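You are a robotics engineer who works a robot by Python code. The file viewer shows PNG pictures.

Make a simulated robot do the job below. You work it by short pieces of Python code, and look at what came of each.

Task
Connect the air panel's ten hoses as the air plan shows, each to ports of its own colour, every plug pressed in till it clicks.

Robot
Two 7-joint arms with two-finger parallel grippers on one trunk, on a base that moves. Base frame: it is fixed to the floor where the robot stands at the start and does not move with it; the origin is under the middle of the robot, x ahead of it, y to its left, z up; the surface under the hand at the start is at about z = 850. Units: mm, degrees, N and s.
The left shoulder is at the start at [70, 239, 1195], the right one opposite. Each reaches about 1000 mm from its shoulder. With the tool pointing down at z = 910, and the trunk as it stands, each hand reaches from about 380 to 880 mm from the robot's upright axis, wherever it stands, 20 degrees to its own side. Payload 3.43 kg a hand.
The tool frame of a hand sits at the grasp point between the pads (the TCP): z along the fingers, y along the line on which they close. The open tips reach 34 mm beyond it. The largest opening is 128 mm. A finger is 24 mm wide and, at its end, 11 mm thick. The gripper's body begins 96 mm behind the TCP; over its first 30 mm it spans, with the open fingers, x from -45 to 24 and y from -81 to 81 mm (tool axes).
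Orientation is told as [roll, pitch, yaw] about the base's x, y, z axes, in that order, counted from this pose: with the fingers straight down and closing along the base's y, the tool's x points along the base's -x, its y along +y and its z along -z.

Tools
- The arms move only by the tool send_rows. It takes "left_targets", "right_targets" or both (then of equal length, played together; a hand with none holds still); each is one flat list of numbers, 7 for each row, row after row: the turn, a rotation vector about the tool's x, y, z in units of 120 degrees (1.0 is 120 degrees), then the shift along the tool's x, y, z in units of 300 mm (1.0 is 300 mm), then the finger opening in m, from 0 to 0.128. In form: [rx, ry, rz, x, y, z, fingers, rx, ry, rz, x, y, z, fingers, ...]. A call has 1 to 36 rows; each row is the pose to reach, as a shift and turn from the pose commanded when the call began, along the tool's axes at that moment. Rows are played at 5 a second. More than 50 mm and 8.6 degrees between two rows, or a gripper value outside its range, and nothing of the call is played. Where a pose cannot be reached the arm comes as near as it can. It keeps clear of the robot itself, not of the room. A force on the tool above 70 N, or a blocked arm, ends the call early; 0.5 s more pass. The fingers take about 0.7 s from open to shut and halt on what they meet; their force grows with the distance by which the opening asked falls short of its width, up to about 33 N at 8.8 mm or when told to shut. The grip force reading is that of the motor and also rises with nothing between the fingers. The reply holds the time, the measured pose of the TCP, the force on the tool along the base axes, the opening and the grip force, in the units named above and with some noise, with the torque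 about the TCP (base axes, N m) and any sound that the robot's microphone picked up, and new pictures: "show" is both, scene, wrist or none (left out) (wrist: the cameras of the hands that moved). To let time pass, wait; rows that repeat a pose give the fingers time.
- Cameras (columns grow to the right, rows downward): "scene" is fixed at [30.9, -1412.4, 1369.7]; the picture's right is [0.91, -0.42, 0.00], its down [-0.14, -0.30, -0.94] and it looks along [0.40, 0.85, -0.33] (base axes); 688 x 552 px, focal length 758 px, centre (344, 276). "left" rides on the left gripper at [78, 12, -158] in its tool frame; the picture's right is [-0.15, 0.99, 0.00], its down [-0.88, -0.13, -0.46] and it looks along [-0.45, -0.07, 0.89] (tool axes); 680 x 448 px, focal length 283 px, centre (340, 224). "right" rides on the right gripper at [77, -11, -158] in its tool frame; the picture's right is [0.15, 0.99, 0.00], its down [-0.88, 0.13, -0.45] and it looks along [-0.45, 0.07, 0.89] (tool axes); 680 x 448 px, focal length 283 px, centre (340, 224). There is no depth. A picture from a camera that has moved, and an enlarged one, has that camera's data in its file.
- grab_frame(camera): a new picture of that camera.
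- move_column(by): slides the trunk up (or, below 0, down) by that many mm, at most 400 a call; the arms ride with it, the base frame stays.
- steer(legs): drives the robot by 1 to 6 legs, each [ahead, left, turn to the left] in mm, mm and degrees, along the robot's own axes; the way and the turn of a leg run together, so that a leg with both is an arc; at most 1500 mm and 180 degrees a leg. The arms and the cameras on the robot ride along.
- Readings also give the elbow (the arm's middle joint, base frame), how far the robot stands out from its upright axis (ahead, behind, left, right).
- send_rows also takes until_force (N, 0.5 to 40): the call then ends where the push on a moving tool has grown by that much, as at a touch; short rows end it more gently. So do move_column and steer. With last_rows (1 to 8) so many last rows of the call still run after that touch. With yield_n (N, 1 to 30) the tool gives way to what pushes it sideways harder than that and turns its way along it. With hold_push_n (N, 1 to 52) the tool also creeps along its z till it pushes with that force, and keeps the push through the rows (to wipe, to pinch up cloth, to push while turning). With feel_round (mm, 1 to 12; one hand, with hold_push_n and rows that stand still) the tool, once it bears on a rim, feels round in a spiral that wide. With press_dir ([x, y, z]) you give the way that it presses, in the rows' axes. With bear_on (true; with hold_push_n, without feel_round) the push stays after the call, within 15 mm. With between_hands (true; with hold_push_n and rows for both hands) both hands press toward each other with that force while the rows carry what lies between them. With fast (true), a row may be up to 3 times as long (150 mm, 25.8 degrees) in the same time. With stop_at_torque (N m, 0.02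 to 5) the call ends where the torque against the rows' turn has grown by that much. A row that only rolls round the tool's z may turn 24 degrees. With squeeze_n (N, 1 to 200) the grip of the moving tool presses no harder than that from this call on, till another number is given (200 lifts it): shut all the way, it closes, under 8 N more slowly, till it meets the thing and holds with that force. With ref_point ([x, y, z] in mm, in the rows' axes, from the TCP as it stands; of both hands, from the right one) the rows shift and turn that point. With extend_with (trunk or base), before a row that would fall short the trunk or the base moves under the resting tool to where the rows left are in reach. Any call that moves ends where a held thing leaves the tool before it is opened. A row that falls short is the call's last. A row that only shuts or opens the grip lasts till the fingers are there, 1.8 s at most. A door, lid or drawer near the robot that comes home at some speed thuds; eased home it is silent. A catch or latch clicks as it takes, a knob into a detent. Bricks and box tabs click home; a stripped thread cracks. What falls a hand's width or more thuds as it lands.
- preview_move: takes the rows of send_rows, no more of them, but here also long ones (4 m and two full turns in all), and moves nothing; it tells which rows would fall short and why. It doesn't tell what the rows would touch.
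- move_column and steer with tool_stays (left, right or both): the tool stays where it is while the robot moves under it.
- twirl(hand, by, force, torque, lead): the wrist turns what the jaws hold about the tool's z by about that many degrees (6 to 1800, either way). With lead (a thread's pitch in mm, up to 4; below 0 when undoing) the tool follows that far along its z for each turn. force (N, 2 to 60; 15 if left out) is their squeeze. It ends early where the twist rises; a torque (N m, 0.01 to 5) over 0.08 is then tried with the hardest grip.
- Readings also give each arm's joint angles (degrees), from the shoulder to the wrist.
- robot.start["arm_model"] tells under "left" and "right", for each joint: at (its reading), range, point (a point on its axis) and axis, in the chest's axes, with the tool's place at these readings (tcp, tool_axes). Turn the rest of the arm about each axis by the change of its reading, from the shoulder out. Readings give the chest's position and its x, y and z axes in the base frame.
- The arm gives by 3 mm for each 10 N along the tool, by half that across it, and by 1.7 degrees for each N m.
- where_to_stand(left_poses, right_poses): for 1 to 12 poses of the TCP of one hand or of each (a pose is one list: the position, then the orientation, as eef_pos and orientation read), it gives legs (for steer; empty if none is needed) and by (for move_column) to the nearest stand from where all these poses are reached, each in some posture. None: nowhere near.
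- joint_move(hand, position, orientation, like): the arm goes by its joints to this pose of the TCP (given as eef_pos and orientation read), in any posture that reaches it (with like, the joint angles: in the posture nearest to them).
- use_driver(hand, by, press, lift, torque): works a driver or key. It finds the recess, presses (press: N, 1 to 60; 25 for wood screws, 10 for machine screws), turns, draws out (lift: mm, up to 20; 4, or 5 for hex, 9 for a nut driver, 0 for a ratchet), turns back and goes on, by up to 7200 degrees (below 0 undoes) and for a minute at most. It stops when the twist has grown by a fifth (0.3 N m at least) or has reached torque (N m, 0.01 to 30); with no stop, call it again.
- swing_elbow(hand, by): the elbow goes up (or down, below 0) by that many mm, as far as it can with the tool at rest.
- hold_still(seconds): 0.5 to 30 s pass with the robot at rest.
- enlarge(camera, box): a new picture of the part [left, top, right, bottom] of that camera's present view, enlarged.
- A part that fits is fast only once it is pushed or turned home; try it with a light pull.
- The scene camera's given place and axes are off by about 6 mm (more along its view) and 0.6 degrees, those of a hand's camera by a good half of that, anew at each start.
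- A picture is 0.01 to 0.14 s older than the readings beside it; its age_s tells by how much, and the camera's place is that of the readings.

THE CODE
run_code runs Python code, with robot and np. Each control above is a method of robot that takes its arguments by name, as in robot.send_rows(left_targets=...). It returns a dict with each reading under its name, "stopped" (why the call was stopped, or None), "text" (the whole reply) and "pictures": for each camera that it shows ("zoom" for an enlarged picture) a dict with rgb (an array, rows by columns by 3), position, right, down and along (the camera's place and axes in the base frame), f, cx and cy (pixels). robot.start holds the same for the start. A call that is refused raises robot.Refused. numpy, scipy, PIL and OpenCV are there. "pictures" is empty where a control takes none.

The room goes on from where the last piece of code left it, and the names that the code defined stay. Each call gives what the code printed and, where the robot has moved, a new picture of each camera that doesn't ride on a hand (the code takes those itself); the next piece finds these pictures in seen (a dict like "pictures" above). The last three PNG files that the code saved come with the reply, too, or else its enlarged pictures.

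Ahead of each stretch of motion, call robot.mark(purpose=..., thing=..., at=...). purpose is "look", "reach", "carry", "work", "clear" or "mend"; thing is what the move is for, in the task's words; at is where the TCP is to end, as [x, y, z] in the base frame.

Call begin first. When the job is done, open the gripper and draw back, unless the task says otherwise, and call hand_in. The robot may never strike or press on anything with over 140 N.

Request:
begin()

```text
The code runs in /workdir/runs/start0.
time: 0.0
left_eef_pos: [438.1, 414.0, 1127.0]
left_orientation: [0.0, 0.0, 0.0]
left_force: [0.2, 0.2, -0.3]
left_wrist_torque: [0.0, 0.0, 0.02]
left_opening: 128.1
left_grip_force: 0.0
left_joint angles: [-12.4, 123.2, 19.0, 121.8, -60.0, 76.7, -142.4]
left_elbow: [153.4, 592.8, 1424.8]
right_eef_pos: [598.0, -10.4, 1169.0]
right_orientation: [0.0, 0.0, -0.2]
right_force: [0.2, -0.6, -0.2]
right_wrist_torque: [0.02, -0.02, 0.03]
right_opening: 128.0
right_grip_force: 0.0
right_joint angles: [105.5, 14.6, -80.0, 85.8, -75.7, 104.5, -105.6]
right_elbow: [477.8, -315.9, 1312.9]
trunk travel left (down, up): [-675.0, 265.0]
robot x, y, heading: [-0.8, 0.2, 0.4]
stands out: [646.0, 299.0, 683.0, 388.0]
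chest position: [4.5, 2.2, 1194.6]
chest axes: [[1.0, 0.0, -0.0036], [0.0, 1.0, -0.0015], [0.0036, 0.0015, 1.0]]
at 0 s; pictures: scene
```

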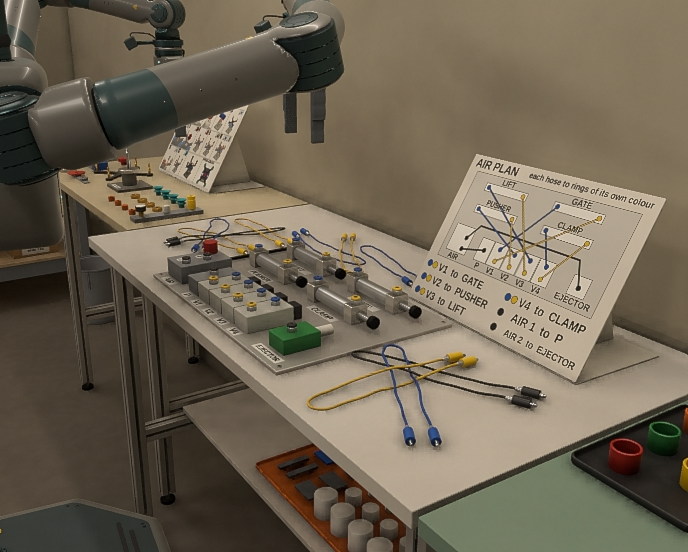

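```python
from PIL import Image
import json
print(robot.start.keys())
print(json.dumps(robot.start['arm_model'],default=lambda o:np.round(o,2).tolist())[:4000])
def save(p,name):
    Image.fromarray(p['rgb']).save(name)
r=robot.enlarge(camera='scene',box=[410,140,680,390]); save(r['pictures']['zoom'],'plan.png')
print(r['pictures']['zoom']['rgb'].shape)
L=robot.grab_frame(camera='left');R=robot.grab_frame(camera='right')
save(L['pictures']['left'],'l.png');save(R['pictures']['right'],'r.png')
print({k:v for k,v in R['pictures']['right'].items() if k!='rgb'})
print(R['text'])
```

```text
dict_keys(['stopped', 'text', 'time', 'left_eef_pos', 'left_orientation', 'left_force', 'left_wrist_torque', 'left_opening', 'left_grip_force', 'left_joint angles', 'left_elbow', 'right_eef_pos', 'right_orientation', 'right_force', 'right_wrist_torque', 'right_opening', 'right_grip_force', 'right_joint angles', 'right_elbow', 'trunk travel left (down, up)', 'robot x, y, heading', 'stands out', 'chest position', 'chest axes', 'pictures', 'arm_model'])
{"left": {"at": [-12.37, 123.24, 19.02, 121.85, -60.04, 76.67, -142.39], "range": [[-66.0, 170.0], [-23.0, 147.0], [-147.0, 147.0], [2.0, 144.0], [-164.0, 164.0], [-115.0, 115.0], [-172.0, 172.0]], "point": [[65.7, 161.5, 0.8], [65.7, 237.7, 1.0], [80.5, 345.0, 70.0], [147.2, 589.8, 233.2], [250.5, 546.0, 224.9], [427.5, 410.3, 173.0], [427.8, 410.5, 118.0]], "axis": [[0.0, -1.0, -0.0015], [0.9776, 0.0003, -0.2107], [-0.1155, -0.8356, -0.5371], [0.152, 0.5195, -0.8408], [-0.7729, 0.5927, 0.2265], [0.6097, 0.7926, 0.006], [-0.0069, -0.0022, 1.0]], "slides": [false, false, false, false, false, false, false], "tcp": [429.1, 410.9, -62.9], "tool_axes": [[-1.0, -0.0008, -0.0069], [-0.0009, 1.0, 0.0022], [0.0069, 0.0022, -1.0]]}, "right": {"at": [105.5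, 14.59, -80.02, 85.82, -75.73, 104.48, -105.56], "range": [[-66.0, 170.0], [-23.0, 147.0], [-147.0, 147.0], [2.0, 144.0], [-164.0, 164.0], [-115.0, 115.0], [-172.0, 172.0]], "point": [[65.7, -165.1, 0.4], [65.7, -241.2, 0.2], [185.4, -273.6, 33.9], [471.0, -318.2, 120.0], [528.8, -228.3, 155.3], [588.2, -15.0, 213.4], [588.5, -14.9, 158.4]], "axis": [[0.0, -1.0, -0.0015], [0.2707, 0.0014, -0.9627], [0.9316, -0.2522, 0.2616], [-0.3087, -0.1692, 0.936], [0.2592, 0.9319, 0.2539], [-0.963, 0.2693, -0.0055], [0.0064, 0.0024, -1.0]], "slides": [false, false, false, false, false, false, false], "tcp": [589.7, -14.4, -22.6], "tool_axes": [[-1.0, 0.0012, -0.0064], [0.0012, 1.0, 0.0024], [0.0064, 0.0024, -1.0]]}}
(552, 688, 3)
{'position': array([ 520.7,  -21.8, 1323.7]), 'right': array([-1.446e-01,  9.895e-01, -6.000e-04]), 'down': array([0.881 , 0.129 , 0.4552]), 'along': array([ 0.4505,  0.0653, -0.8903]), 'f': 282.9, 'cx': 340.0, 'cy': 224.0, 'age_s': 0.099}
taken
at 0 s; pictures: plan.png, l.png, r.png
```

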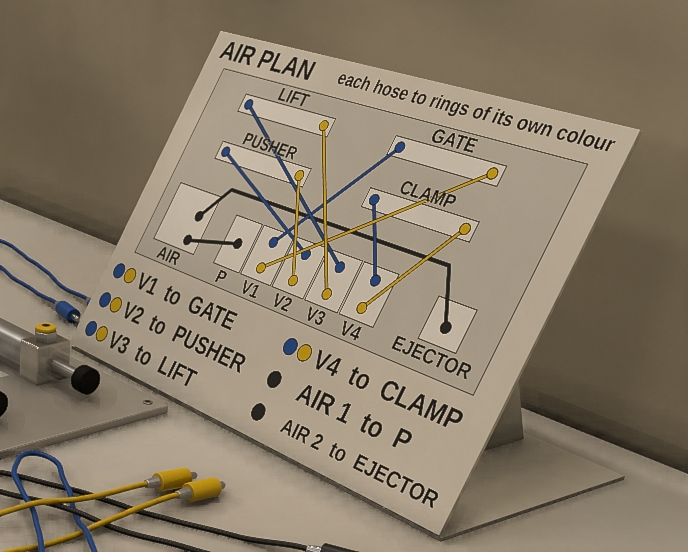

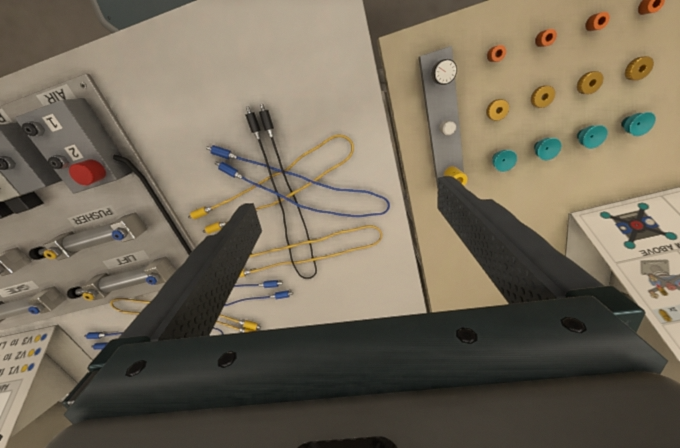

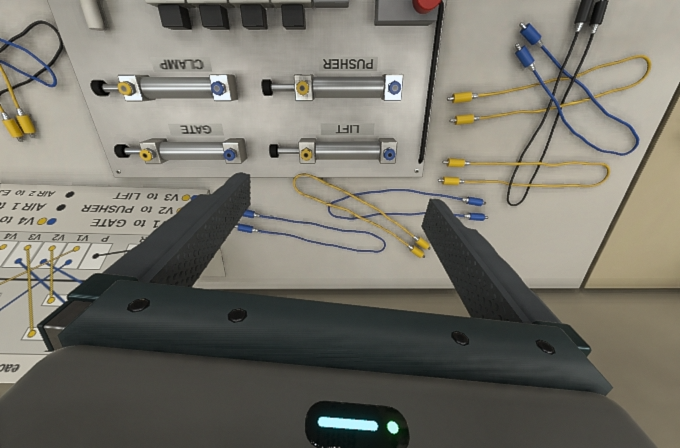

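```python
def zoom(cam,box,name):
    r=robot.enlarge(camera=cam,box=box); p=r['pictures']['zoom']; save(p,name); return p
z1=zoom('scene',[150,200,330,345],'z1.png')
z2=zoom('scene',[240,230,440,390],'z2.png')
z3=zoom('scene',[300,310,560,470],'z3.png')
for z in (z1,z2,z3): print({k:v for k,v in z.items() if k!='rgb'},z['rgb'].shape)
```

```text
{'position': array([   30.9, -1412.4,  1369.7]), 'right': array([ 0.9069, -0.4214,  0.    ]), 'down': array([-0.1407, -0.3027, -0.9426]), 'along': array([ 0.3972,  0.8549, -0.3338]), 'f': 2886.8, 'cx': 739.9, 'cy': 289.3, 'age_s': 0.1} (552, 688, 3)
{'position': array([   30.9, -1412.4,  1369.7]), 'right': array([ 0.9069, -0.4214,  0.    ]), 'down': array([-0.1407, -0.3027, -0.9426]), 'along': array([ 0.3972,  0.8549, -0.3338]), 'f': 2608.6, 'cx': 357.8, 'cy': 159.0, 'age_s': 0.1} (552, 688, 3)
{'position': array([   30.9, -1412.4,  1369.7]), 'right': array([ 0.9069, -0.4214,  0.    ]), 'down': array([-0.1407, -0.3027, -0.9426]), 'along': array([ 0.3972,  0.8549, -0.3338]), 'f': 2006.6, 'cx': 116.4, 'cy': -25.7, 'age_s': 0.1} (552, 688, 3)
at 0 s; pictures: z1.png, z2.png, z3.png
```

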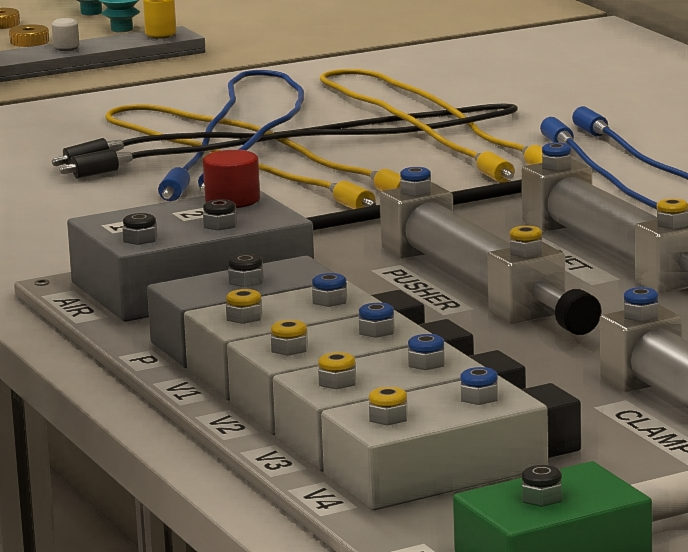

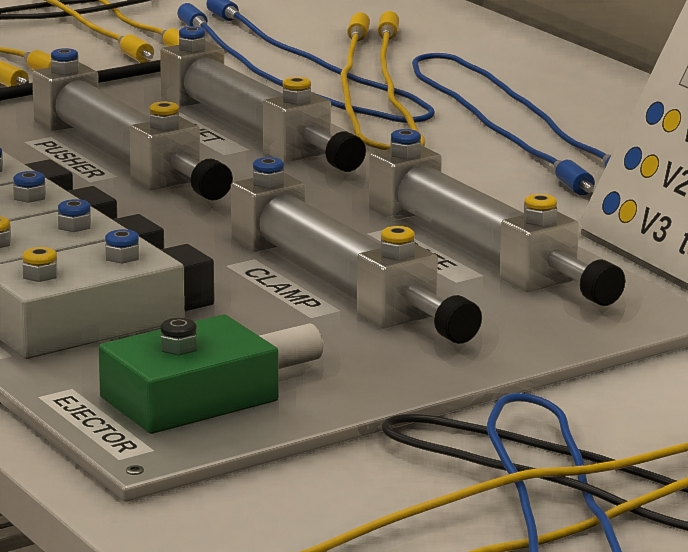

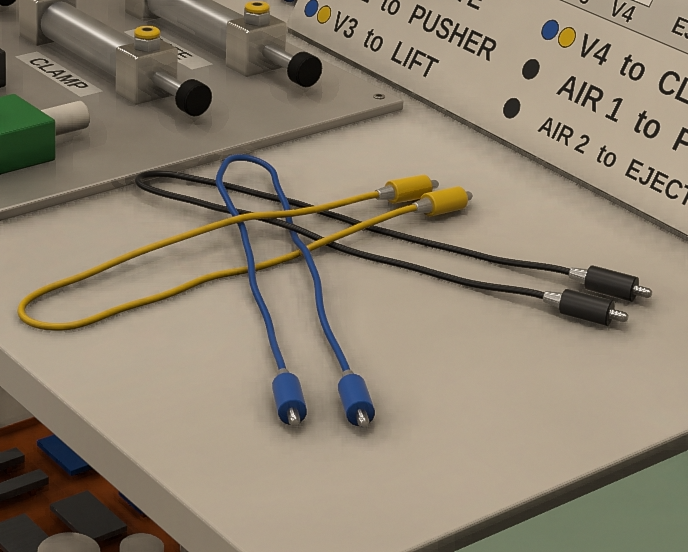

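```python
z4=zoom('right',[420,0,680,230],'z4.png')
z5=zoom('right',[220,140,520,290],'z5.png')
z6=zoom('left',[170,90,410,340],'z6.png')
for z in (z4,z5,z6): print({k:v for k,v in z.items() if k!='rgb'},z['rgb'].shape)
```

```text
{'position': array([ 520.7,  -21.8, 1323.7]), 'right': array([-1.446e-01,  9.895e-01, -6.000e-04]), 'down': array([0.881 , 0.129 , 0.4552]), 'along': array([ 0.4505,  0.0653, -0.8903]), 'f': 551.1, 'cx': 17.7, 'cy': 436.3, 'age_s': 0.099} (448, 680, 3)
{'position': array([ 520.7,  -21.8, 1323.7]), 'right': array([-1.446e-01,  9.895e-01, -6.000e-04]), 'down': array([0.881 , 0.129 , 0.4552]), 'along': array([ 0.4505,  0.0653, -0.8903]), 'f': 641.4, 'cx': 272.0, 'cy': 244.4, 'age_s': 0.099} (448, 680, 3)
{'position': array([ 360.3,  426.7, 1284.9]), 'right': array([ 0.1442,  0.9895, -0.0024]), 'down': array([ 0.8813, -0.1273,  0.455 ]), 'along': array([ 0.45  , -0.0677, -0.8905]), 'f': 507.0, 'cx': 429.6, 'cy': 240.1, 'age_s': 0.128} (448, 680, 3)
at 0 s; pictures: z4.png, z5.png, z6.png
```

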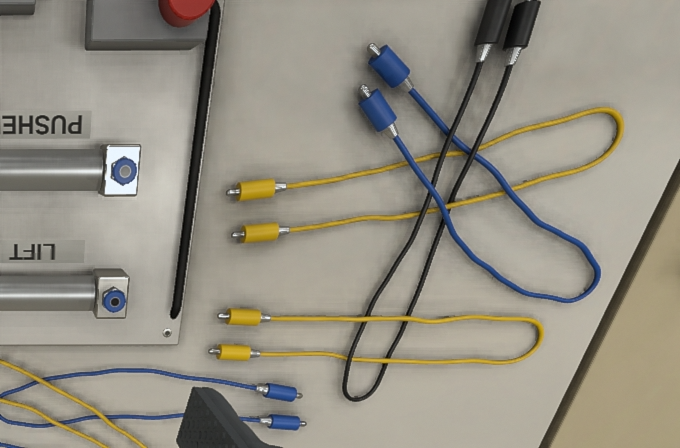

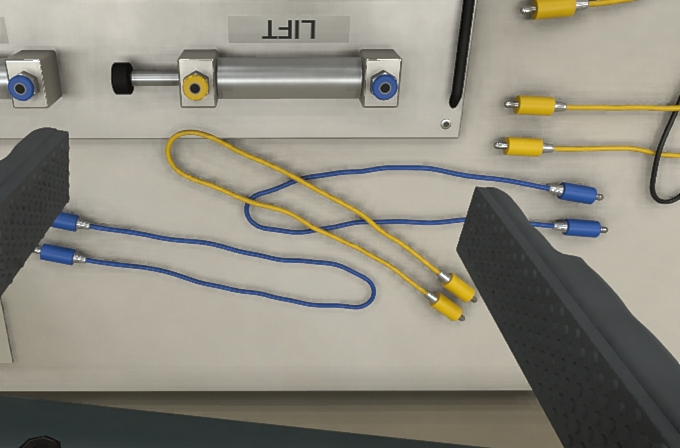

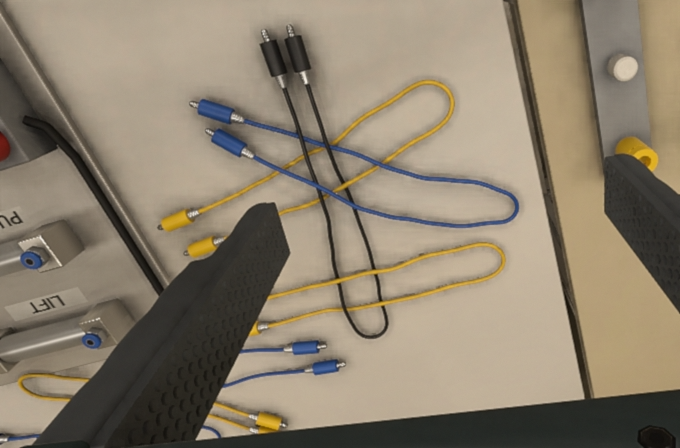

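```python
import cv2
from scipy.spatial.transform import Rotation as Rot
from PIL import ImageDraw
np.set_printoptions(precision=2,suppress=True,linewidth=160)
def ray(p,u,v):
    d=np.array(p['along'])+np.array(p['right'])*(u-p['cx'])/p['f']+np.array(p['down'])*(v-p['cy'])/p['f']
    return np.array(p['position'],float),d/np.linalg.norm(d)
def onz(p,u,v,z):
    o,d=ray(p,u,v); return o+d*(z-o[2])/d[2]
def proj(p,X):
    X=np.asarray(X,float)-np.array(p['position']); w=X@np.array(p['along'])
    return np.stack([p['cx']+p['f']*(X@np.array(p['right']))/w,p['cy']+p['f']*(X@np.array(p['down']))/w],-1)
def tri(obs):
    A=np.zeros((3,3));b=np.zeros(3);rs=[]
    for p,u,v in obs:
        o,d=ray(p,u,v);M=np.eye(3)-np.outer(d,d);A+=M;b+=M@o;rs.append((o,M))
    X=np.linalg.solve(A,b); return X,[round(float(np.linalg.norm(M@(X-o))),1) for o,M in rs]
def ortho(p,z,xr,yr,s=1.0,grid=50):
    # picture: up = +x, left = +y
    xs=np.arange(xr[1],xr[0],-1/s);ys=np.arange(yr[1],yr[0],-1/s)
    Y,X=np.meshgrid(ys,xs);P=np.stack([X,Y,np.full_like(X,z)],-1)
    uv=proj(p,P).astype(np.float32)
    im=cv2.remap(p['rgb'],uv[...,0]-0.5,uv[...,1]-0.5,cv2.INTER_CUBIC)
    I=Image.fromarray(im);d=ImageDraw.Draw(I)
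    if grid:
        for x in np.arange(np.ceil(xr[0]/grid)*grid,xr[1],grid):
            r=(xr[1]-x)*s;d.line([(0,r),(8,r)],fill=(255,0,0));d.text((10,r-5),str(int(x)),fill=(255,0,0))
        for y in np.arange(np.ceil(yr[0]/grid)*grid,yr[1],grid):
            c=(yr[1]-y)*s;d.line([(c,0),(c,8)],fill=(255,0,0));d.text((c-8,10),str(int(y)),fill=(255,0,0))
        for x in np.arange(np.ceil(xr[0]/grid)*grid,xr[1],grid):
            for y in np.arange(np.ceil(yr[0]/grid)*grid,yr[1],grid):
                r=(xr[1]-x)*s;c=(yr[1]-y)*s;d.line([(c-2,r),(c+2,r)],fill=(255,0,0));d.line([(c,r-2),(c,r+2)],fill=(255,0,0))
    return I
S0=robot.start['pictures']['scene'];L0=L['pictures']['left'];R0=R['pictures']['right']
ortho(R0,855,(300,950),(-700,600),1.0).save('o1.png')
ortho(L0,855,(300,950),(-700,600),1.0).save('o2.png')
ortho(S0,855,(300,950),(-700,600),1.0).save('o3.png')
```

```text
at 0 s; pictures: o1.png, o2.png, o3.png
```

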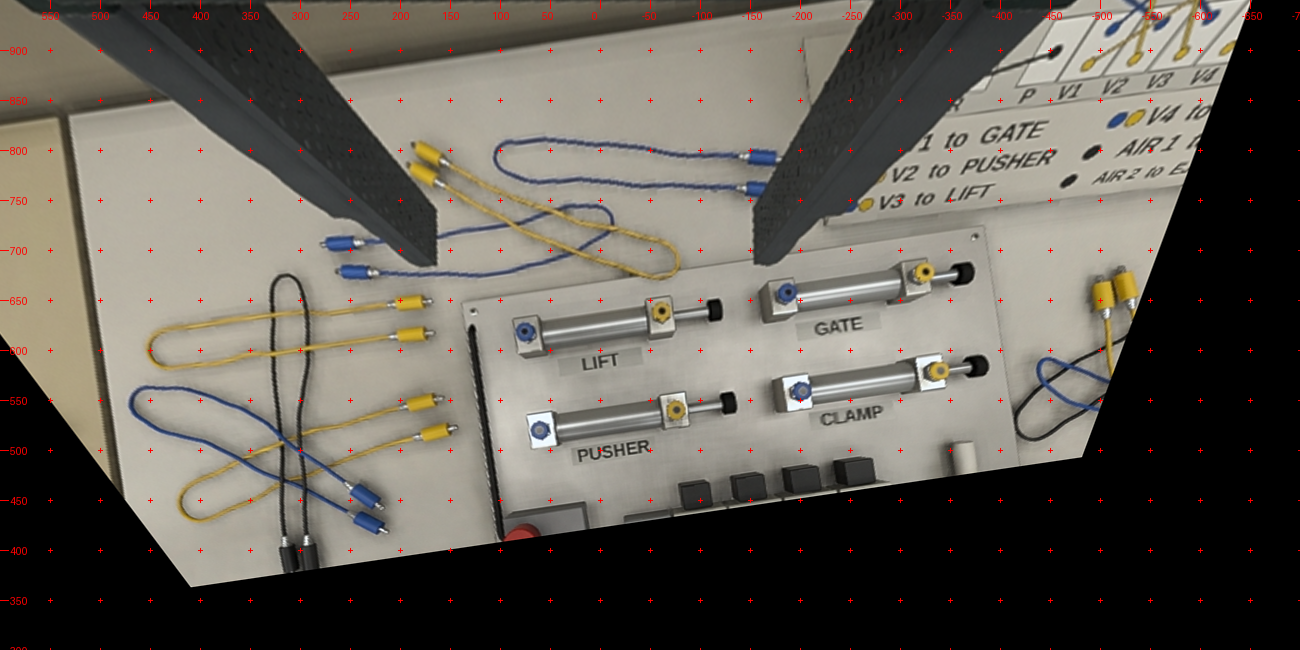

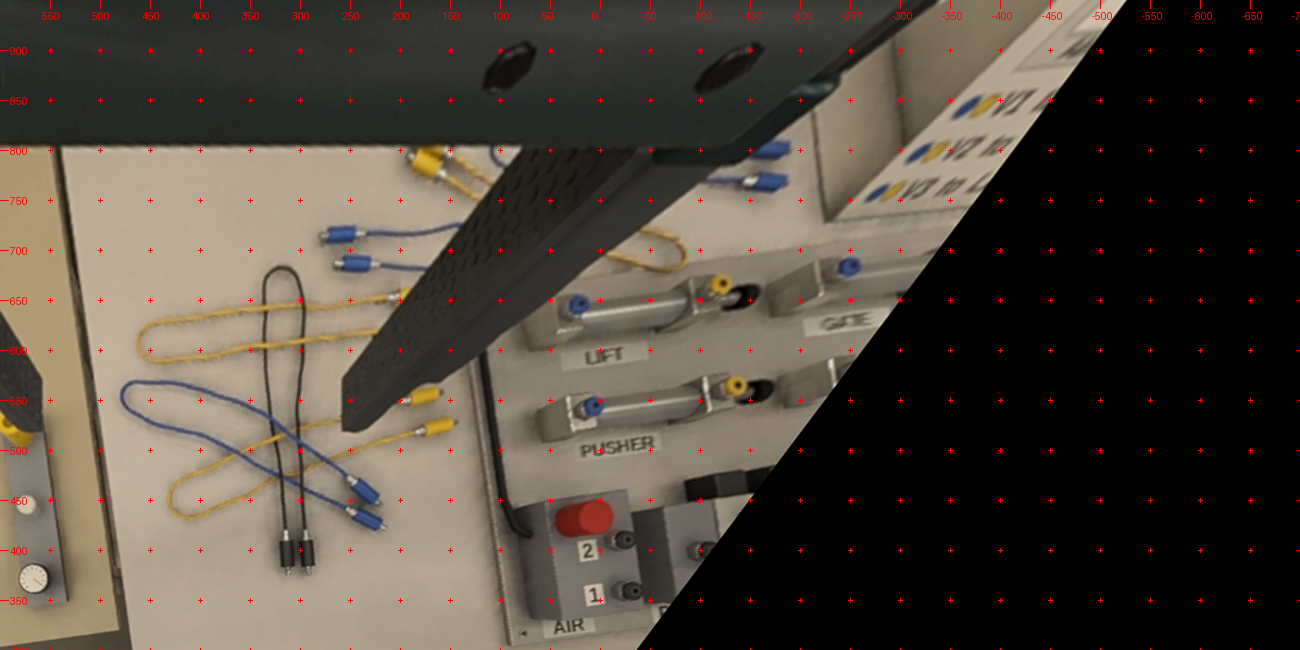

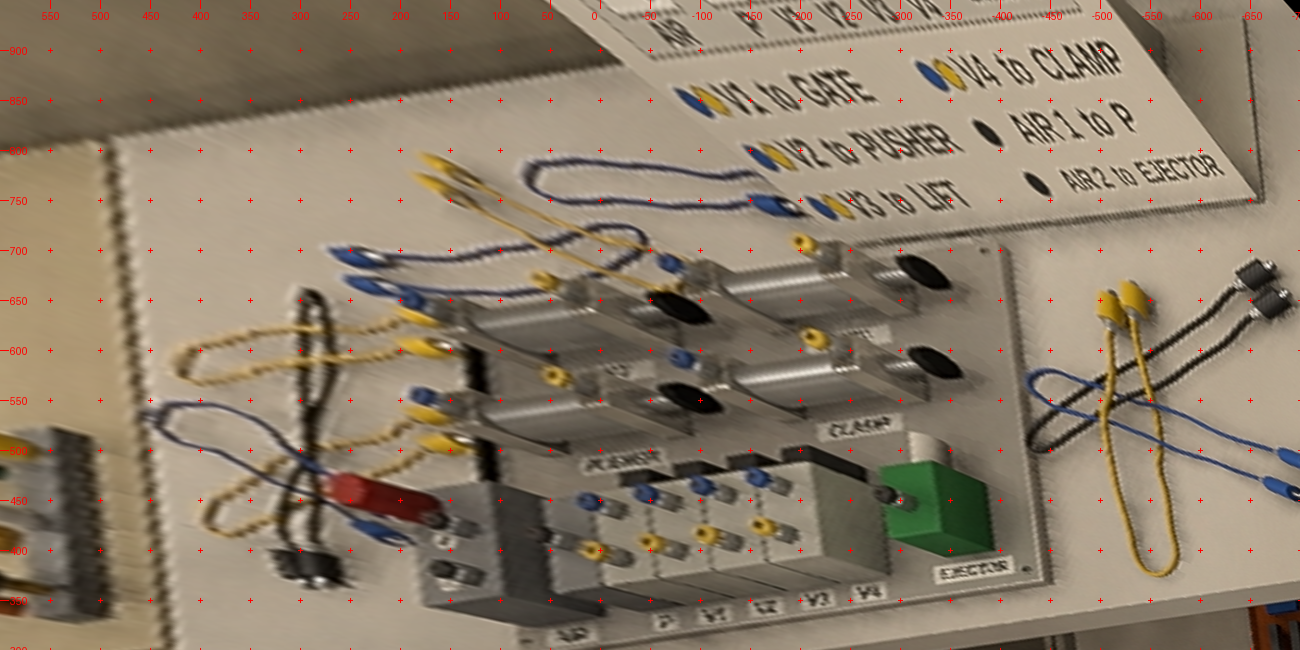

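```python
g1=zoom('scene',[235,30,375,150],'g1.png')
g2=zoom('scene',[470,355,570,435],'g2.png')
g3=zoom('right',[430,75,510,135],'g3.png')
```

```text
at 0 s; pictures: g1.png, g2.png, g3.png
```

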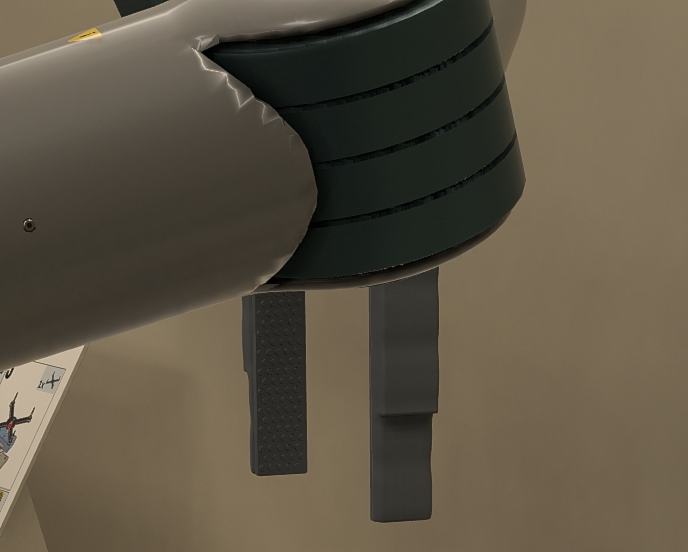

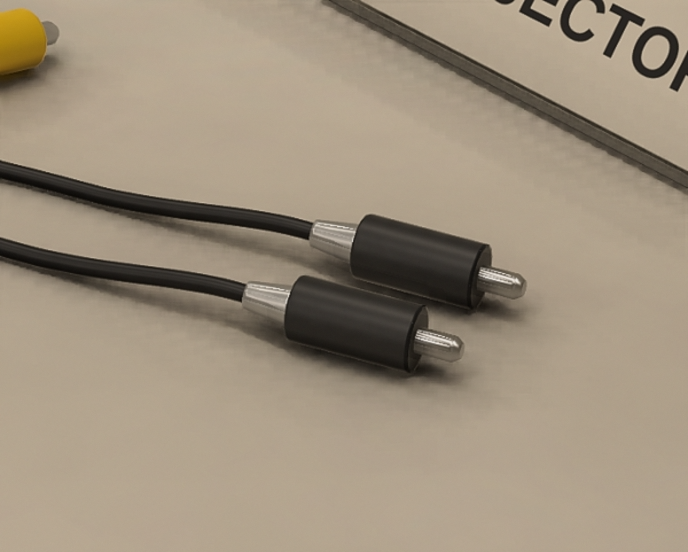

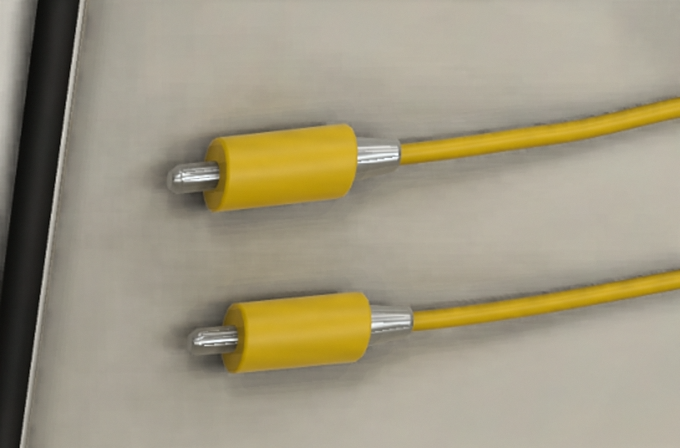

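```python
for nm,pts in dict(tip=[(166,181),(186,342)],front=[(214,174),(232,338)],back=[(355,158),(368,326)],fer=[(400,153),(412,318)],e1=[(285,131),(300,298)],e2=[(290,204),(303,369)],p1=[(195,163),(215,327)],p2=[(197,193),(216,354)]).items():
    print(nm,[onz(g3,u,v,858) for u,v in pts])
p1=zoom('right',[250,50,430,170],'p1.png')
p2=zoom('right',[80,50,260,170],'p2.png')
p3=zoom('left',[0,85,150,310],'p3.png')
```

```text
tip [array([523.92, 141.04, 858.  ]), array([553.01, 154.85, 858.  ])]
front [array([521.27, 150.21, 858.  ]), array([550.86, 164.08, 858.  ])]
back [array([514.33, 177.3 , 858.  ]), array([544.5 , 191.28, 858.  ])]
fer [array([512.15, 185.92, 858.  ]), array([541.68, 199.76, 858.  ])]
e1 [array([511.63, 161.7 , 858.  ]), array([541.3 , 175.42, 858.  ])]
e2 [array([524.4 , 167.28, 858.  ]), array([554.63, 180.84, 858.  ])]
p1 [array([519.87, 145.77, 858.  ]), array([549.29, 159.87, 858.  ])]
p2 [array([525.16, 147.95, 858.  ]), array([554.39, 161.81, 858.  ])]
at 0 s; pictures: p1.png, p2.png, p3.png
```

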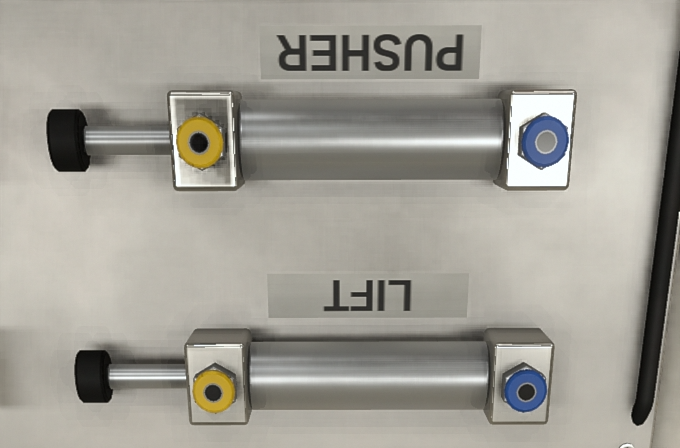

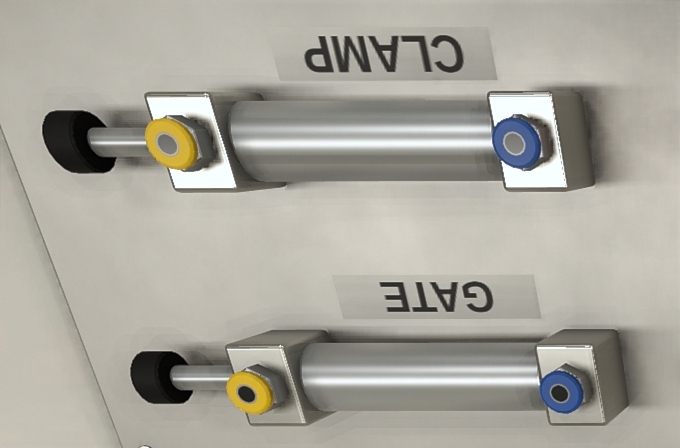

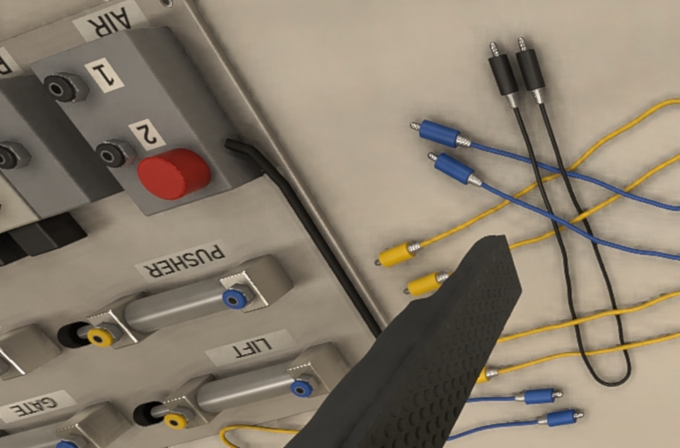

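```python
from scipy.optimize import least_squares
CAL={'scene':np.zeros(6),'left':np.zeros(6),'right':np.zeros(6)}
def fix(p,cam,c=None):
    c=CAL[cam] if c is None else c
    M=np.stack([p['right'],p['down'],p['along']],1).astype(float)
    U,_,Vt=np.linalg.svd(M);M=U@Vt
    M2=M@Rot.from_rotvec(np.radians(c[3:])).as_matrix()
    q=dict(p);q['position']=np.array(p['position'])+M@c[:3];q['right'],q['down'],q['along']=M2[:,0],M2[:,1],M2[:,2]
    return q
OBS=[] # (name,cam,pic,u,v,sigma_px)
def add(cam,p,d,s=1.5):
    q={k:v for k,v in p.items() if k!='rgb'}
    for n,(u,v) in d.items(): OBS.append((n,cam,q,u,v,s))
add('scene',z1,{'A1':(139,218),'A2':(219,204),'P':(245,260),'V1y':(243,295),'V1b':(329,279),'V2y':(289,326),'V2b':(376,309),'V3y':(336,358),'V3b':(426,340),'V4y':(388,393),'V4b':(479,373),'EJ':(542,471),'PUb':(415,172),'PUy':(526,231),'LIb':(555,147),'LIy':(673,203),'CLb':(641,293),'scr1':(41,282),'K1a':(53,162),'K1b':(60,170),'Y1a':(373,204)})
add('scene',z2,{'PUb':(64,52),'PUy':(164,105),'LIb':(191,30),'LIy':(297,81),'CLb':(268,162),'CLy':(398,231),'GAb':(405,134),'GAy':(540,200),'EJ':(178,323),'V4b':(122,235),'V4y':(39,253),'scr2':(135,469)})
add('scene',z3,{'scr3':(379,96)})
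add('right',p1,{'PUy':(199.5,143),'PUb':(546,142.5),'LIy':(213.5,393),'LIb':(526.5,392)})
add('right',p2,{'CLy':(167,144),'CLb':(514,143.5),'GAy':(246.5,393.5),'GAb':(560,393)})
add('right',R0,{'scr3':(118.5,172)},0.8)
add('right',z4,{'Y1a':(226,191),'B1a':(371,45),'B1b':(362,86),'B2a':(302,396),'B2b':(306,424)})
add('left',p3,{'A1':(57,88),'A2':(107,155),'P':(2,156),'PUb':(234,298),'PUy':(98,338),'LIb':(300,389),'LIy':(174,421),'scr1':(167,3),'K1a':(523,37),'K1b':(493,41),'Y1a':(375,262),'B1a':(411,125),'B1b':(428,156),'B2a':(564,395),'B2b':(583,415)},2)
PZ={} # priors on point heights
PT={}
def bundle(groups=(),verbose=True):
    names=sorted({o[0] for o in OBS});idx={n:i for i,n in enumerate(names)}
    X0=[]
    for n in names:
        if n in PT: X0.append(PT[n]);continue
        ob=[(fix(o[2],o[1]),o[3],o[4]) for o in OBS if o[0]==n]
        if len({tuple(np.round(o[0]['position'],-1)) for o in ob})>1: X0.append(tri(ob)[0])
        else: X0.append(onz(*ob[0],900))
    cams=['scene','left','right'];sg={'scene':[6,6,12,.6,.6,.6],'left':[3,3,4,.35,.35,.35],'right':[3,3,4,.35,.35,.35]}
    def res(x):
        C={c:x[6*i:6*i+6] for i,c in enumerate(cams)};X=x[18:].reshape(-1,3);r=[];cache={}
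        for n,c,p,u,v,s in OBS:
            if id(p) not in cache: cache[id(p)]=fix(p,c,C[c])
            r+=list((proj(cache[id(p)],X[idx[n]])-[u,v])/s)
        for c in cams: r+=list(C[c]/sg[c])
        for g in groups:
            z=np.array([X[idx[n],2] for n in g if n in idx]);r+=list((z-z.mean())/0.2)
        for n,(z,s) in PZ.items():
            if n in idx: r.append((X[idx[n],2]-z)/s)
        return np.array(r)
    s=least_squares(res,np.r_[np.concatenate([CAL[c] for c in cams]),np.ravel(X0)],loss='soft_l1')
    for i,c in enumerate(cams): CAL[c]=s.x[6*i:6*i+6]
    for n in names: PT[n]=s.x[18+3*idx[n]:21+3*idx[n]]
    if verbose:
        print(CAL);r=s.fun[:2*len(OBS)].reshape(-1,2)
        for n in names: print(n,PT[n],[round(float(np.linalg.norm(r[i])*o[5]),1) for i,o in enumerate(OBS) if o[0]==n])
GR=[['PUb','PUy','LIb','LIy','CLb','CLy','GAb','GAy'],['P','V1y','V2y','V3y','V4y','V1b','V2b','V3b','V4b'],['scr1','scr2','scr3'],['K1a','K1b','Y1a','B1a','B1b','B2a','B2b'],['A1','A2']]
PZ['K1a']=(857,3);PZ['EJ']=(895,20)
bundle(GR)
```

```text
{'scene': array([ 1.17, -1.56, -1.93,  0.26,  0.25, -0.31]), 'left': array([-1.  , -0.69,  2.25,  0.18,  0.04, -0.1 ]), 'right': array([ 1.1 ,  0.81, -2.74, -0.27, -0.07,  0.28])}
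A1 [358.79  22.99 906.55] [0.2, 0.2]
A2 [403.39  29.18 906.57] [0.2, 0.1]
B1a [419.77 215.77 856.43] [0.4, 1.1]
B1b [443.94 220.06 856.43] [0.4, 1.1]
B2a [682.97 268.79 856.42] [0.7, 1.2]
B2b [709.63 282.59 856.43] [0.2, 0.5]
CLb [ 556.09 -183.74  903.05] [0.4, 0.2, 0.1]
CLy [ 573.88 -307.98  903.07] [0.8, 0.4]
EJ [ 436.7  -355.51  895.  ] [0.5, 0.5]
GAb [ 645.28 -170.72  903.05] [0.4, 0.2]
GAy [ 663.03 -295.2   903.03] [1.0, 0.2]
K1a [373.79 313.45 856.39] [1.6, 1.0]
K1b [373.41 292.24 856.41] [0.5, 0.9]
LIb [611.04  67.95 903.07] [0.8, 0.6, 0.8, 0.0]
LIy [629.29 -56.43 903.05] [0.4, 0.1, 0.2, 0.8]
P [394.8  -49.51 900.65] [0.2, 0.5]
PUb [521.91  55.06 903.03] [0.6, 0.6, 0.5, 1.5]
PUy [539.78 -69.17 903.07] [0.6, 1.0, 0.3, 1.1]
V1b [424.93 -95.17 900.65] [0.0]
V1y [ 379.22 -101.18  900.65] [0.0]
V2b [ 432.27 -147.19  900.65] [0.0]
V2y [ 386.91 -153.36  900.65] [0.0]
V3b [ 440.05 -198.16  900.65] [0.0]
V3y [ 394.18 -204.02  900.65] [0.0]
V4b [ 447.66 -249.45  900.65] [0.2, 0.2]
V4y [ 401.68 -256.34  900.65] [0.4, 0.5]
Y1a [524.98 144.82 856.45] [2.0, 0.8, 0.4]
scr1 [317.13  81.56 858.1 ] [0.8, 2.0]
scr2 [ 389.59 -421.33  858.08] [0.0]
scr3 [ 713.68 -373.98  858.06] [0.7, 0.1]
at 0 s; pictures: none, as the robot has not moved
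```

```python
h1=zoom('right',[520,50,620,130],'h1.png')
h2=zoom('scene',[345,335,465,410],'h2.png')
h3=zoom('right',[490,140,570,215],'h3.png')
```

```text
at 0 s; pictures: h1.png, h2.png, h3.png
```

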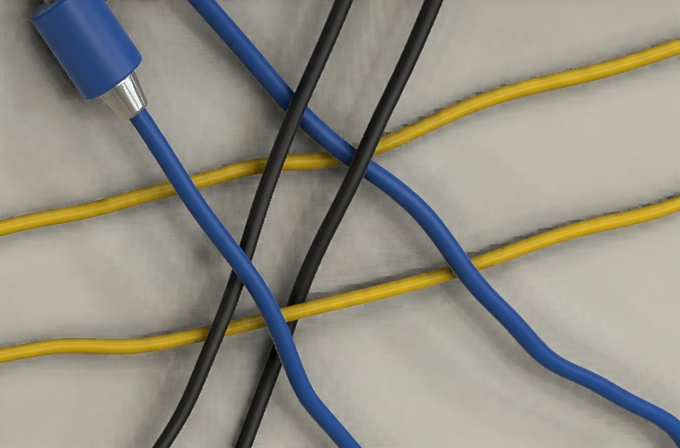

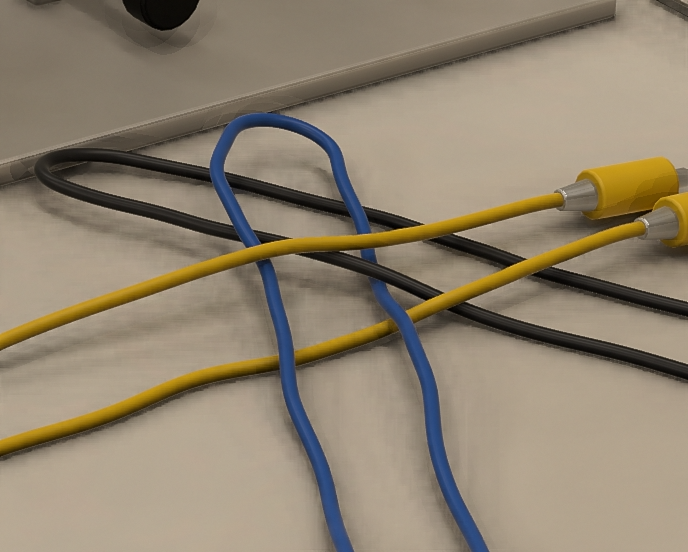

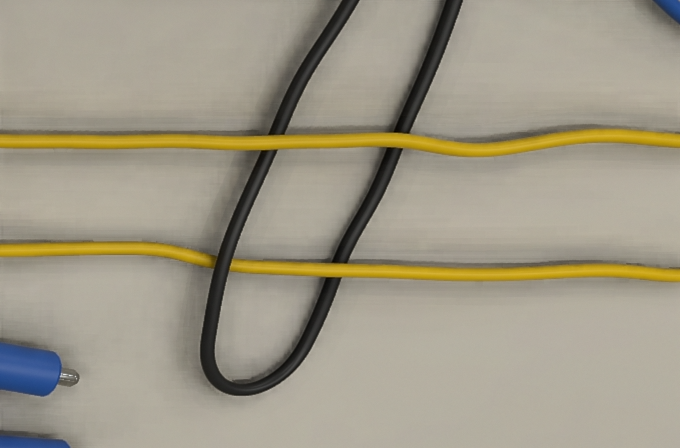

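```python
g3c=fix(g3,'right');z4c=fix(z4,'right');z5c=fix(z5,'right');z3c=fix(z3,'scene');z6c=fix(z6,'left');p3c=fix(p3,'left');S0c=fix(S0,'scene');R0c=fix(R0,'right');L0c=fix(L0,'left')
ZP=856.5
PL={}
def plug(name,p,tip,fer,z=None):
    z=ZP if z is None else z
    t=onz(p,*tip,z);f=onz(p,*fer,z);a=(t-f);l=np.linalg.norm(a);a/=l
    c=(t+f)/2-a*0.5
    PL[name]=(c,a);print(name,c,'az',round(np.degrees(np.arctan2(a[1],a[0])),1),'len',round(l,1));return c,a
plug('Y1a',g3c,(166,181),(400,153));plug('Y1b',g3c,(186,342),(412,318))
plug('Y2a',z4c,(218,316),(270,318));plug('Y2b',z4c,(209,351),(259,353))
plug('B1a',z4c,(371,45),(411,88));plug('B1b',z4c,(362,86),(396,135))
plug('B2a',z5c,(603,197),(548,187));plug('B2b',z5c,(608,229),(554,225))
plug('Y3a',z5c,(478,302),(440,274));plug('Y3b',z5c,(465,320),(426,292))
plug('K1a',p3c,(523,37),(541,103));plug('K1b',p3c,(493,41),(515,107))
plug('B3b',z5c,(32,249),(86,259));plug('B3a',z5c,(39,218),(91,227))
plug('Y4a',z3c,(439,183),(375,194));plug('Y4b',z3c,(473,195),(409,207))
plug('K2a',z3c,(653,293),(569,271));plug('K2b',z3c,(628,317),(544,295))
plug('B4a',z3c,(293,421),(283,366));plug('B4b',z3c,(363,422),(345,367))
for h in ['Y1','Y2','B1','B2','Y3','K1','B3','Y4','K2','B4']:
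    c,a=PL[h+'a'];c2,a2=PL[h+'b'];d=c2-c;print(h,'lat',round(np.cross(a,d)[2],1),'stagger',round(a@d,1))
def plen(p,pts): 
    P=np.array([onz(p,u,v,853) for u,v in pts]);return round(np.linalg.norm(np.diff(P,axis=0),axis=1).sum())
print('Y1',plen(z4c,[(287,186),(440,155),(530,128),(600,110),(618,118),(620,140),(595,164),(440,208),(290,229)]))
print('Y2',plen(z4c,[(270,318),(520,318),(541,328),(540,348),(510,362),(259,353)]))
print('B1',plen(z4c,[(411,88),(470,150),(530,215),(585,248),(598,275),(575,299),(520,292),(460,245),(396,135)]))
print('K1',plen(z6c,[(284,88),(325,205),(335,280),(352,325),(372,337),(385,322),(370,255),(307,85)]))
print('B2',plen(z5c,[(548,187),(420,168),(310,178),(255,197),(247,215),(270,229),(360,221),(554,225)]))
print('Y3',plen(z5c,[(440,274),(340,197),(200,133),(175,134),(168,155),(200,183),(300,215),(426,292)]))
print('B3',plen(z5c,[(91,227),(200,243),(340,265),(372,285),(368,303),(340,306),(170,275),(86,259)]))
print('Y4',plen(z3c,[(375,194),(250,217),(60,282),(22,310),(35,324),(70,326),(210,280),(409,207)]))
print('K2',plen(z3c,[(569,271),(420,247),(240,192),(160,174),(138,180),(150,191),(280,222),(430,280),(544,295)]))
print('B4',plen(z3c,[(283,366),(250,265),(220,180),(235,158),(265,165),(310,260),(345,367)]))
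# table corners, stand
print('table',onz(S0c,88,238,850),onz(S0c,412,515,850),onz(S0c,688,400,850),onz(R0c,580,288,850),onz(R0c,250,287,850))
print('stand',onz(S0c,577,383,851),onz(S0c,430,310,851),onz(z5c,10,361,851))
```

```text
Y1a [520.24 167.66 856.5 ] az -75.6 len 46.9
Y1b [549.92 181.54 856.5 ] az -76.1 len 46.8
Y2a [618.51 191.29 856.5 ] az -84.2 len 45.3
Y2b [650.15 192.78 856.5 ] az -84.3 len 44.9
B1a [430.01 236.27 856.5 ] az -117.0 len 44.6
B1b [456.98 239.65 856.5 ] az -124.1 len 46.4
B2a [680.91 244.46 856.5 ] az 87.4 len 46.2
B2b [709.86 259.76 856.5 ] az 93.4 len 44.9
Y3a [779.84 177.47 856.5 ] az 60.4 len 45.8
Y3b [799.2  170.84 856.5 ] az 60.5 len 47.3
K1a [396.52 314.73 856.5 ] az -178.4 len 45.3
K1b [396.32 294.17 856.5 ] az -176.2 len 45.9
B3b [ 794.32 -160.04  856.5 ] az -94.2 len 44.5
B3a [ 764.33 -154.91  856.5 ] az -93.1 len 41.7
Y4a [ 653.35 -500.92  856.5 ] az -3.7 len 43.4
Y4b [ 662.3  -523.76  856.5 ] az -2.5 len 43.7
K2a [ 689.85 -646.23  856.5 ] az -56.8 len 46.9
K2b [ 660.65 -662.49  856.5 ] az -55.9 len 45.9
B4a [ 473.66 -673.48  856.5 ] az -114.2 len 51.0
B4b [ 502.49 -687.6   856.5 ] az -111.6 len 51.0
Y1 lat 32.2 stagger -6.1
Y2 lat 31.6 stagger 1.7
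B1 lat 22.5 stagger -15.3
B2 lat -28.2 stagger 16.6
Y3 lat -20.1 stagger 3.8
K1 lat 20.5 stagger 0.8
B3 lat 30.2 stagger 3.5
Y4 lat -22.2 stagger 10.4
K2 lat -33.3 stagger -2.4
B4 lat 32.1 stagger 1.1
Y1 510
Y2 515
B1 502
K1 538
B2 510
Y3 522
B3 507
Y4 535
K2 541
B4 519
table [219.57 443.1  850.  ] [ 398.43 -813.19  850.  ] [ 889.21 -749.01  850.  ] [845.41 546.25 850.  ] [ 941.4 -155.8  850. ]
stand [ 778.65 -643.48  851.  ] [ 730.77 -301.56  851.  ] [ 916.88 -208.21  851.  ]
at 0 s; pictures: none, as the robot has not moved
```

```python
AM=robot.start['arm_model']
def rod(a,t):
    K=np.array([[0,-a[2],a[1]],[a[2],0,-a[0]],[-a[1],a[0],0]]);return np.eye(3)+np.sin(t)*K+(1-np.cos(t))*K@K
def orth(M):
    U,_,Vt=np.linalg.svd(M);return U@Vt
MD={h:dict(at=np.array(AM[h]['at']),rng=np.array(AM[h]['range']),pt=np.array(AM[h]['point']),ax=np.array([np.array(a)/np.linalg.norm(a) for a in AM[h]['axis']]),tcp=np.array(AM[h]['tcp']),R=orth(np.array(AM[h]['tool_axes']).T)) for h in ('left','right')}
def fk(h,q):
    m=MD[h];Rm=np.eye(3);t=np.zeros(3);P=[];A=[]
    for i in range(7):
        p=Rm@m['pt'][i]+t;a=Rm@m['ax'][i];P.append(p);A.append(a)
        Ri=rod(a,np.radians(q[i]-m['at'][i]));Rm=Ri@Rm;t=Ri@(t-p)+p
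    return Rm@m['tcp']+t,Rm@m['R'],np.array(P),np.array(A)
R00=np.array([[-1,0,0],[0,1,0],[0,0,-1.]])
def o2R(o): return Rot.from_euler('xyz',o,degrees=True).as_matrix()@R00
def R2o(Rm): return Rot.from_matrix(Rm@R00.T).as_euler('xyz',degrees=True)
def ik(h,p,Rm,q0,it=60,null=0.15):
    m=MD[h];q=np.array(q0,float);lo,hi=m['rng'].T;mid=(lo+hi)/2;half=(hi-lo)/2
    for k in range(it):
        t,Rt,P,A=fk(h,q);e=np.r_[(p-t)/300,Rot.from_matrix(Rm@Rt.T).as_rotvec()]
        J=np.r_[np.cross(A,t-P).T/300,A.T];Ji=J.T@np.linalg.inv(J@J.T+1e-3*np.eye(6))
        n=np.linalg.norm(e)
        if n>0.4:e=e*0.4/n
        g=-((q-mid)/half)**5*(null if k<it-6 else 0)
        q=np.clip(q+np.degrees(Ji@e+(np.eye(7)-np.linalg.pinv(J)@J)@g),lo+1,hi-1)
    t,Rt,P,A=fk(h,q);err=np.linalg.norm(p-t)+300*np.linalg.norm(Rot.from_matrix(Rm@Rt.T).as_rotvec())
    return q,err,float(np.min(np.minimum(q-lo,hi-q))),P
for h in MD:
    P=MD[h]['pt'];print(h,np.linalg.norm(P[3]-P[1]),np.linalg.norm(P[5]-P[3]),np.linalg.norm(MD[h]['tcp']-P[5]))
    for e in (2,20,30,45,60,90,120,135,144):
        q=MD[h]['at'].copy();q[3]=e;P=fk(h,q)[2];print(e,round(np.linalg.norm(P[5]-P[1])),end='; ')
    print()
DN=np.array([0,0,-1.])
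def az(d): return np.array([np.cos(np.radians(d)),np.sin(np.radians(d)),0])
def Rpick(a,th):
    t=np.radians(th);z=a*np.cos(t)+DN*np.sin(t);x=a*np.sin(t)-DN*np.cos(t);return np.stack([x,np.cross(z,x),z],1)
def Rins(l,th):
    t=np.radians(th);z=DN*np.cos(t)-l*np.sin(t);x=DN*np.sin(t)+l*np.cos(t);return np.stack([x,np.cross(z,x),z],1)
def Gtool(th,c=0.5,s=2):
    t=np.radians(th);a=np.array([np.sin(t),0,np.cos(t)]);d=np.array([-np.cos(t),0,np.sin(t)])
    return np.array([-12,0,34.])+s*a-(7-c)*d
print(Gtool(35),Gtool(40))
Image.fromarray(S0['rgb']).resize((1376,1104)).save('s0.png')
print([onz(S0c,u,v,z) for u,v,z in [(130,520,300),(172,540,300),(75,502,300),(130,520,400),(172,540,400),(75,502,400),(168,503,0),(87,390,0)]])
```

```text
left 429.5736258198354 338.24899112931587 235.90618898197647
2 766; 20 765; 30 756; 45 733; 60 697; 90 591; 120 446; 135 363; 144 311; 
right 429.59181789228717 338.21537516795416 236.00552959623636
2 766; 20 765; 30 756; 45 733; 60 697; 90 591; 120 446; 135 363; 144 311; 
[-5.53  0.   31.91] [-5.74  0.   31.35]
[array([205.07,  65.71, 300.  ]), array([274.38, -40.34, 300.  ]), array([102.01, 184.82, 300.  ]), array([188.87, -72.35, 400.  ]), array([ 251.72, -168.51,  400.  ]), array([ 95.42,  35.64, 400.  ]), array([369.65, 513.88,   0.  ]), array([ 247.21, 1344.58,    0.  ])]
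at 0 s; pictures: s0.png
```

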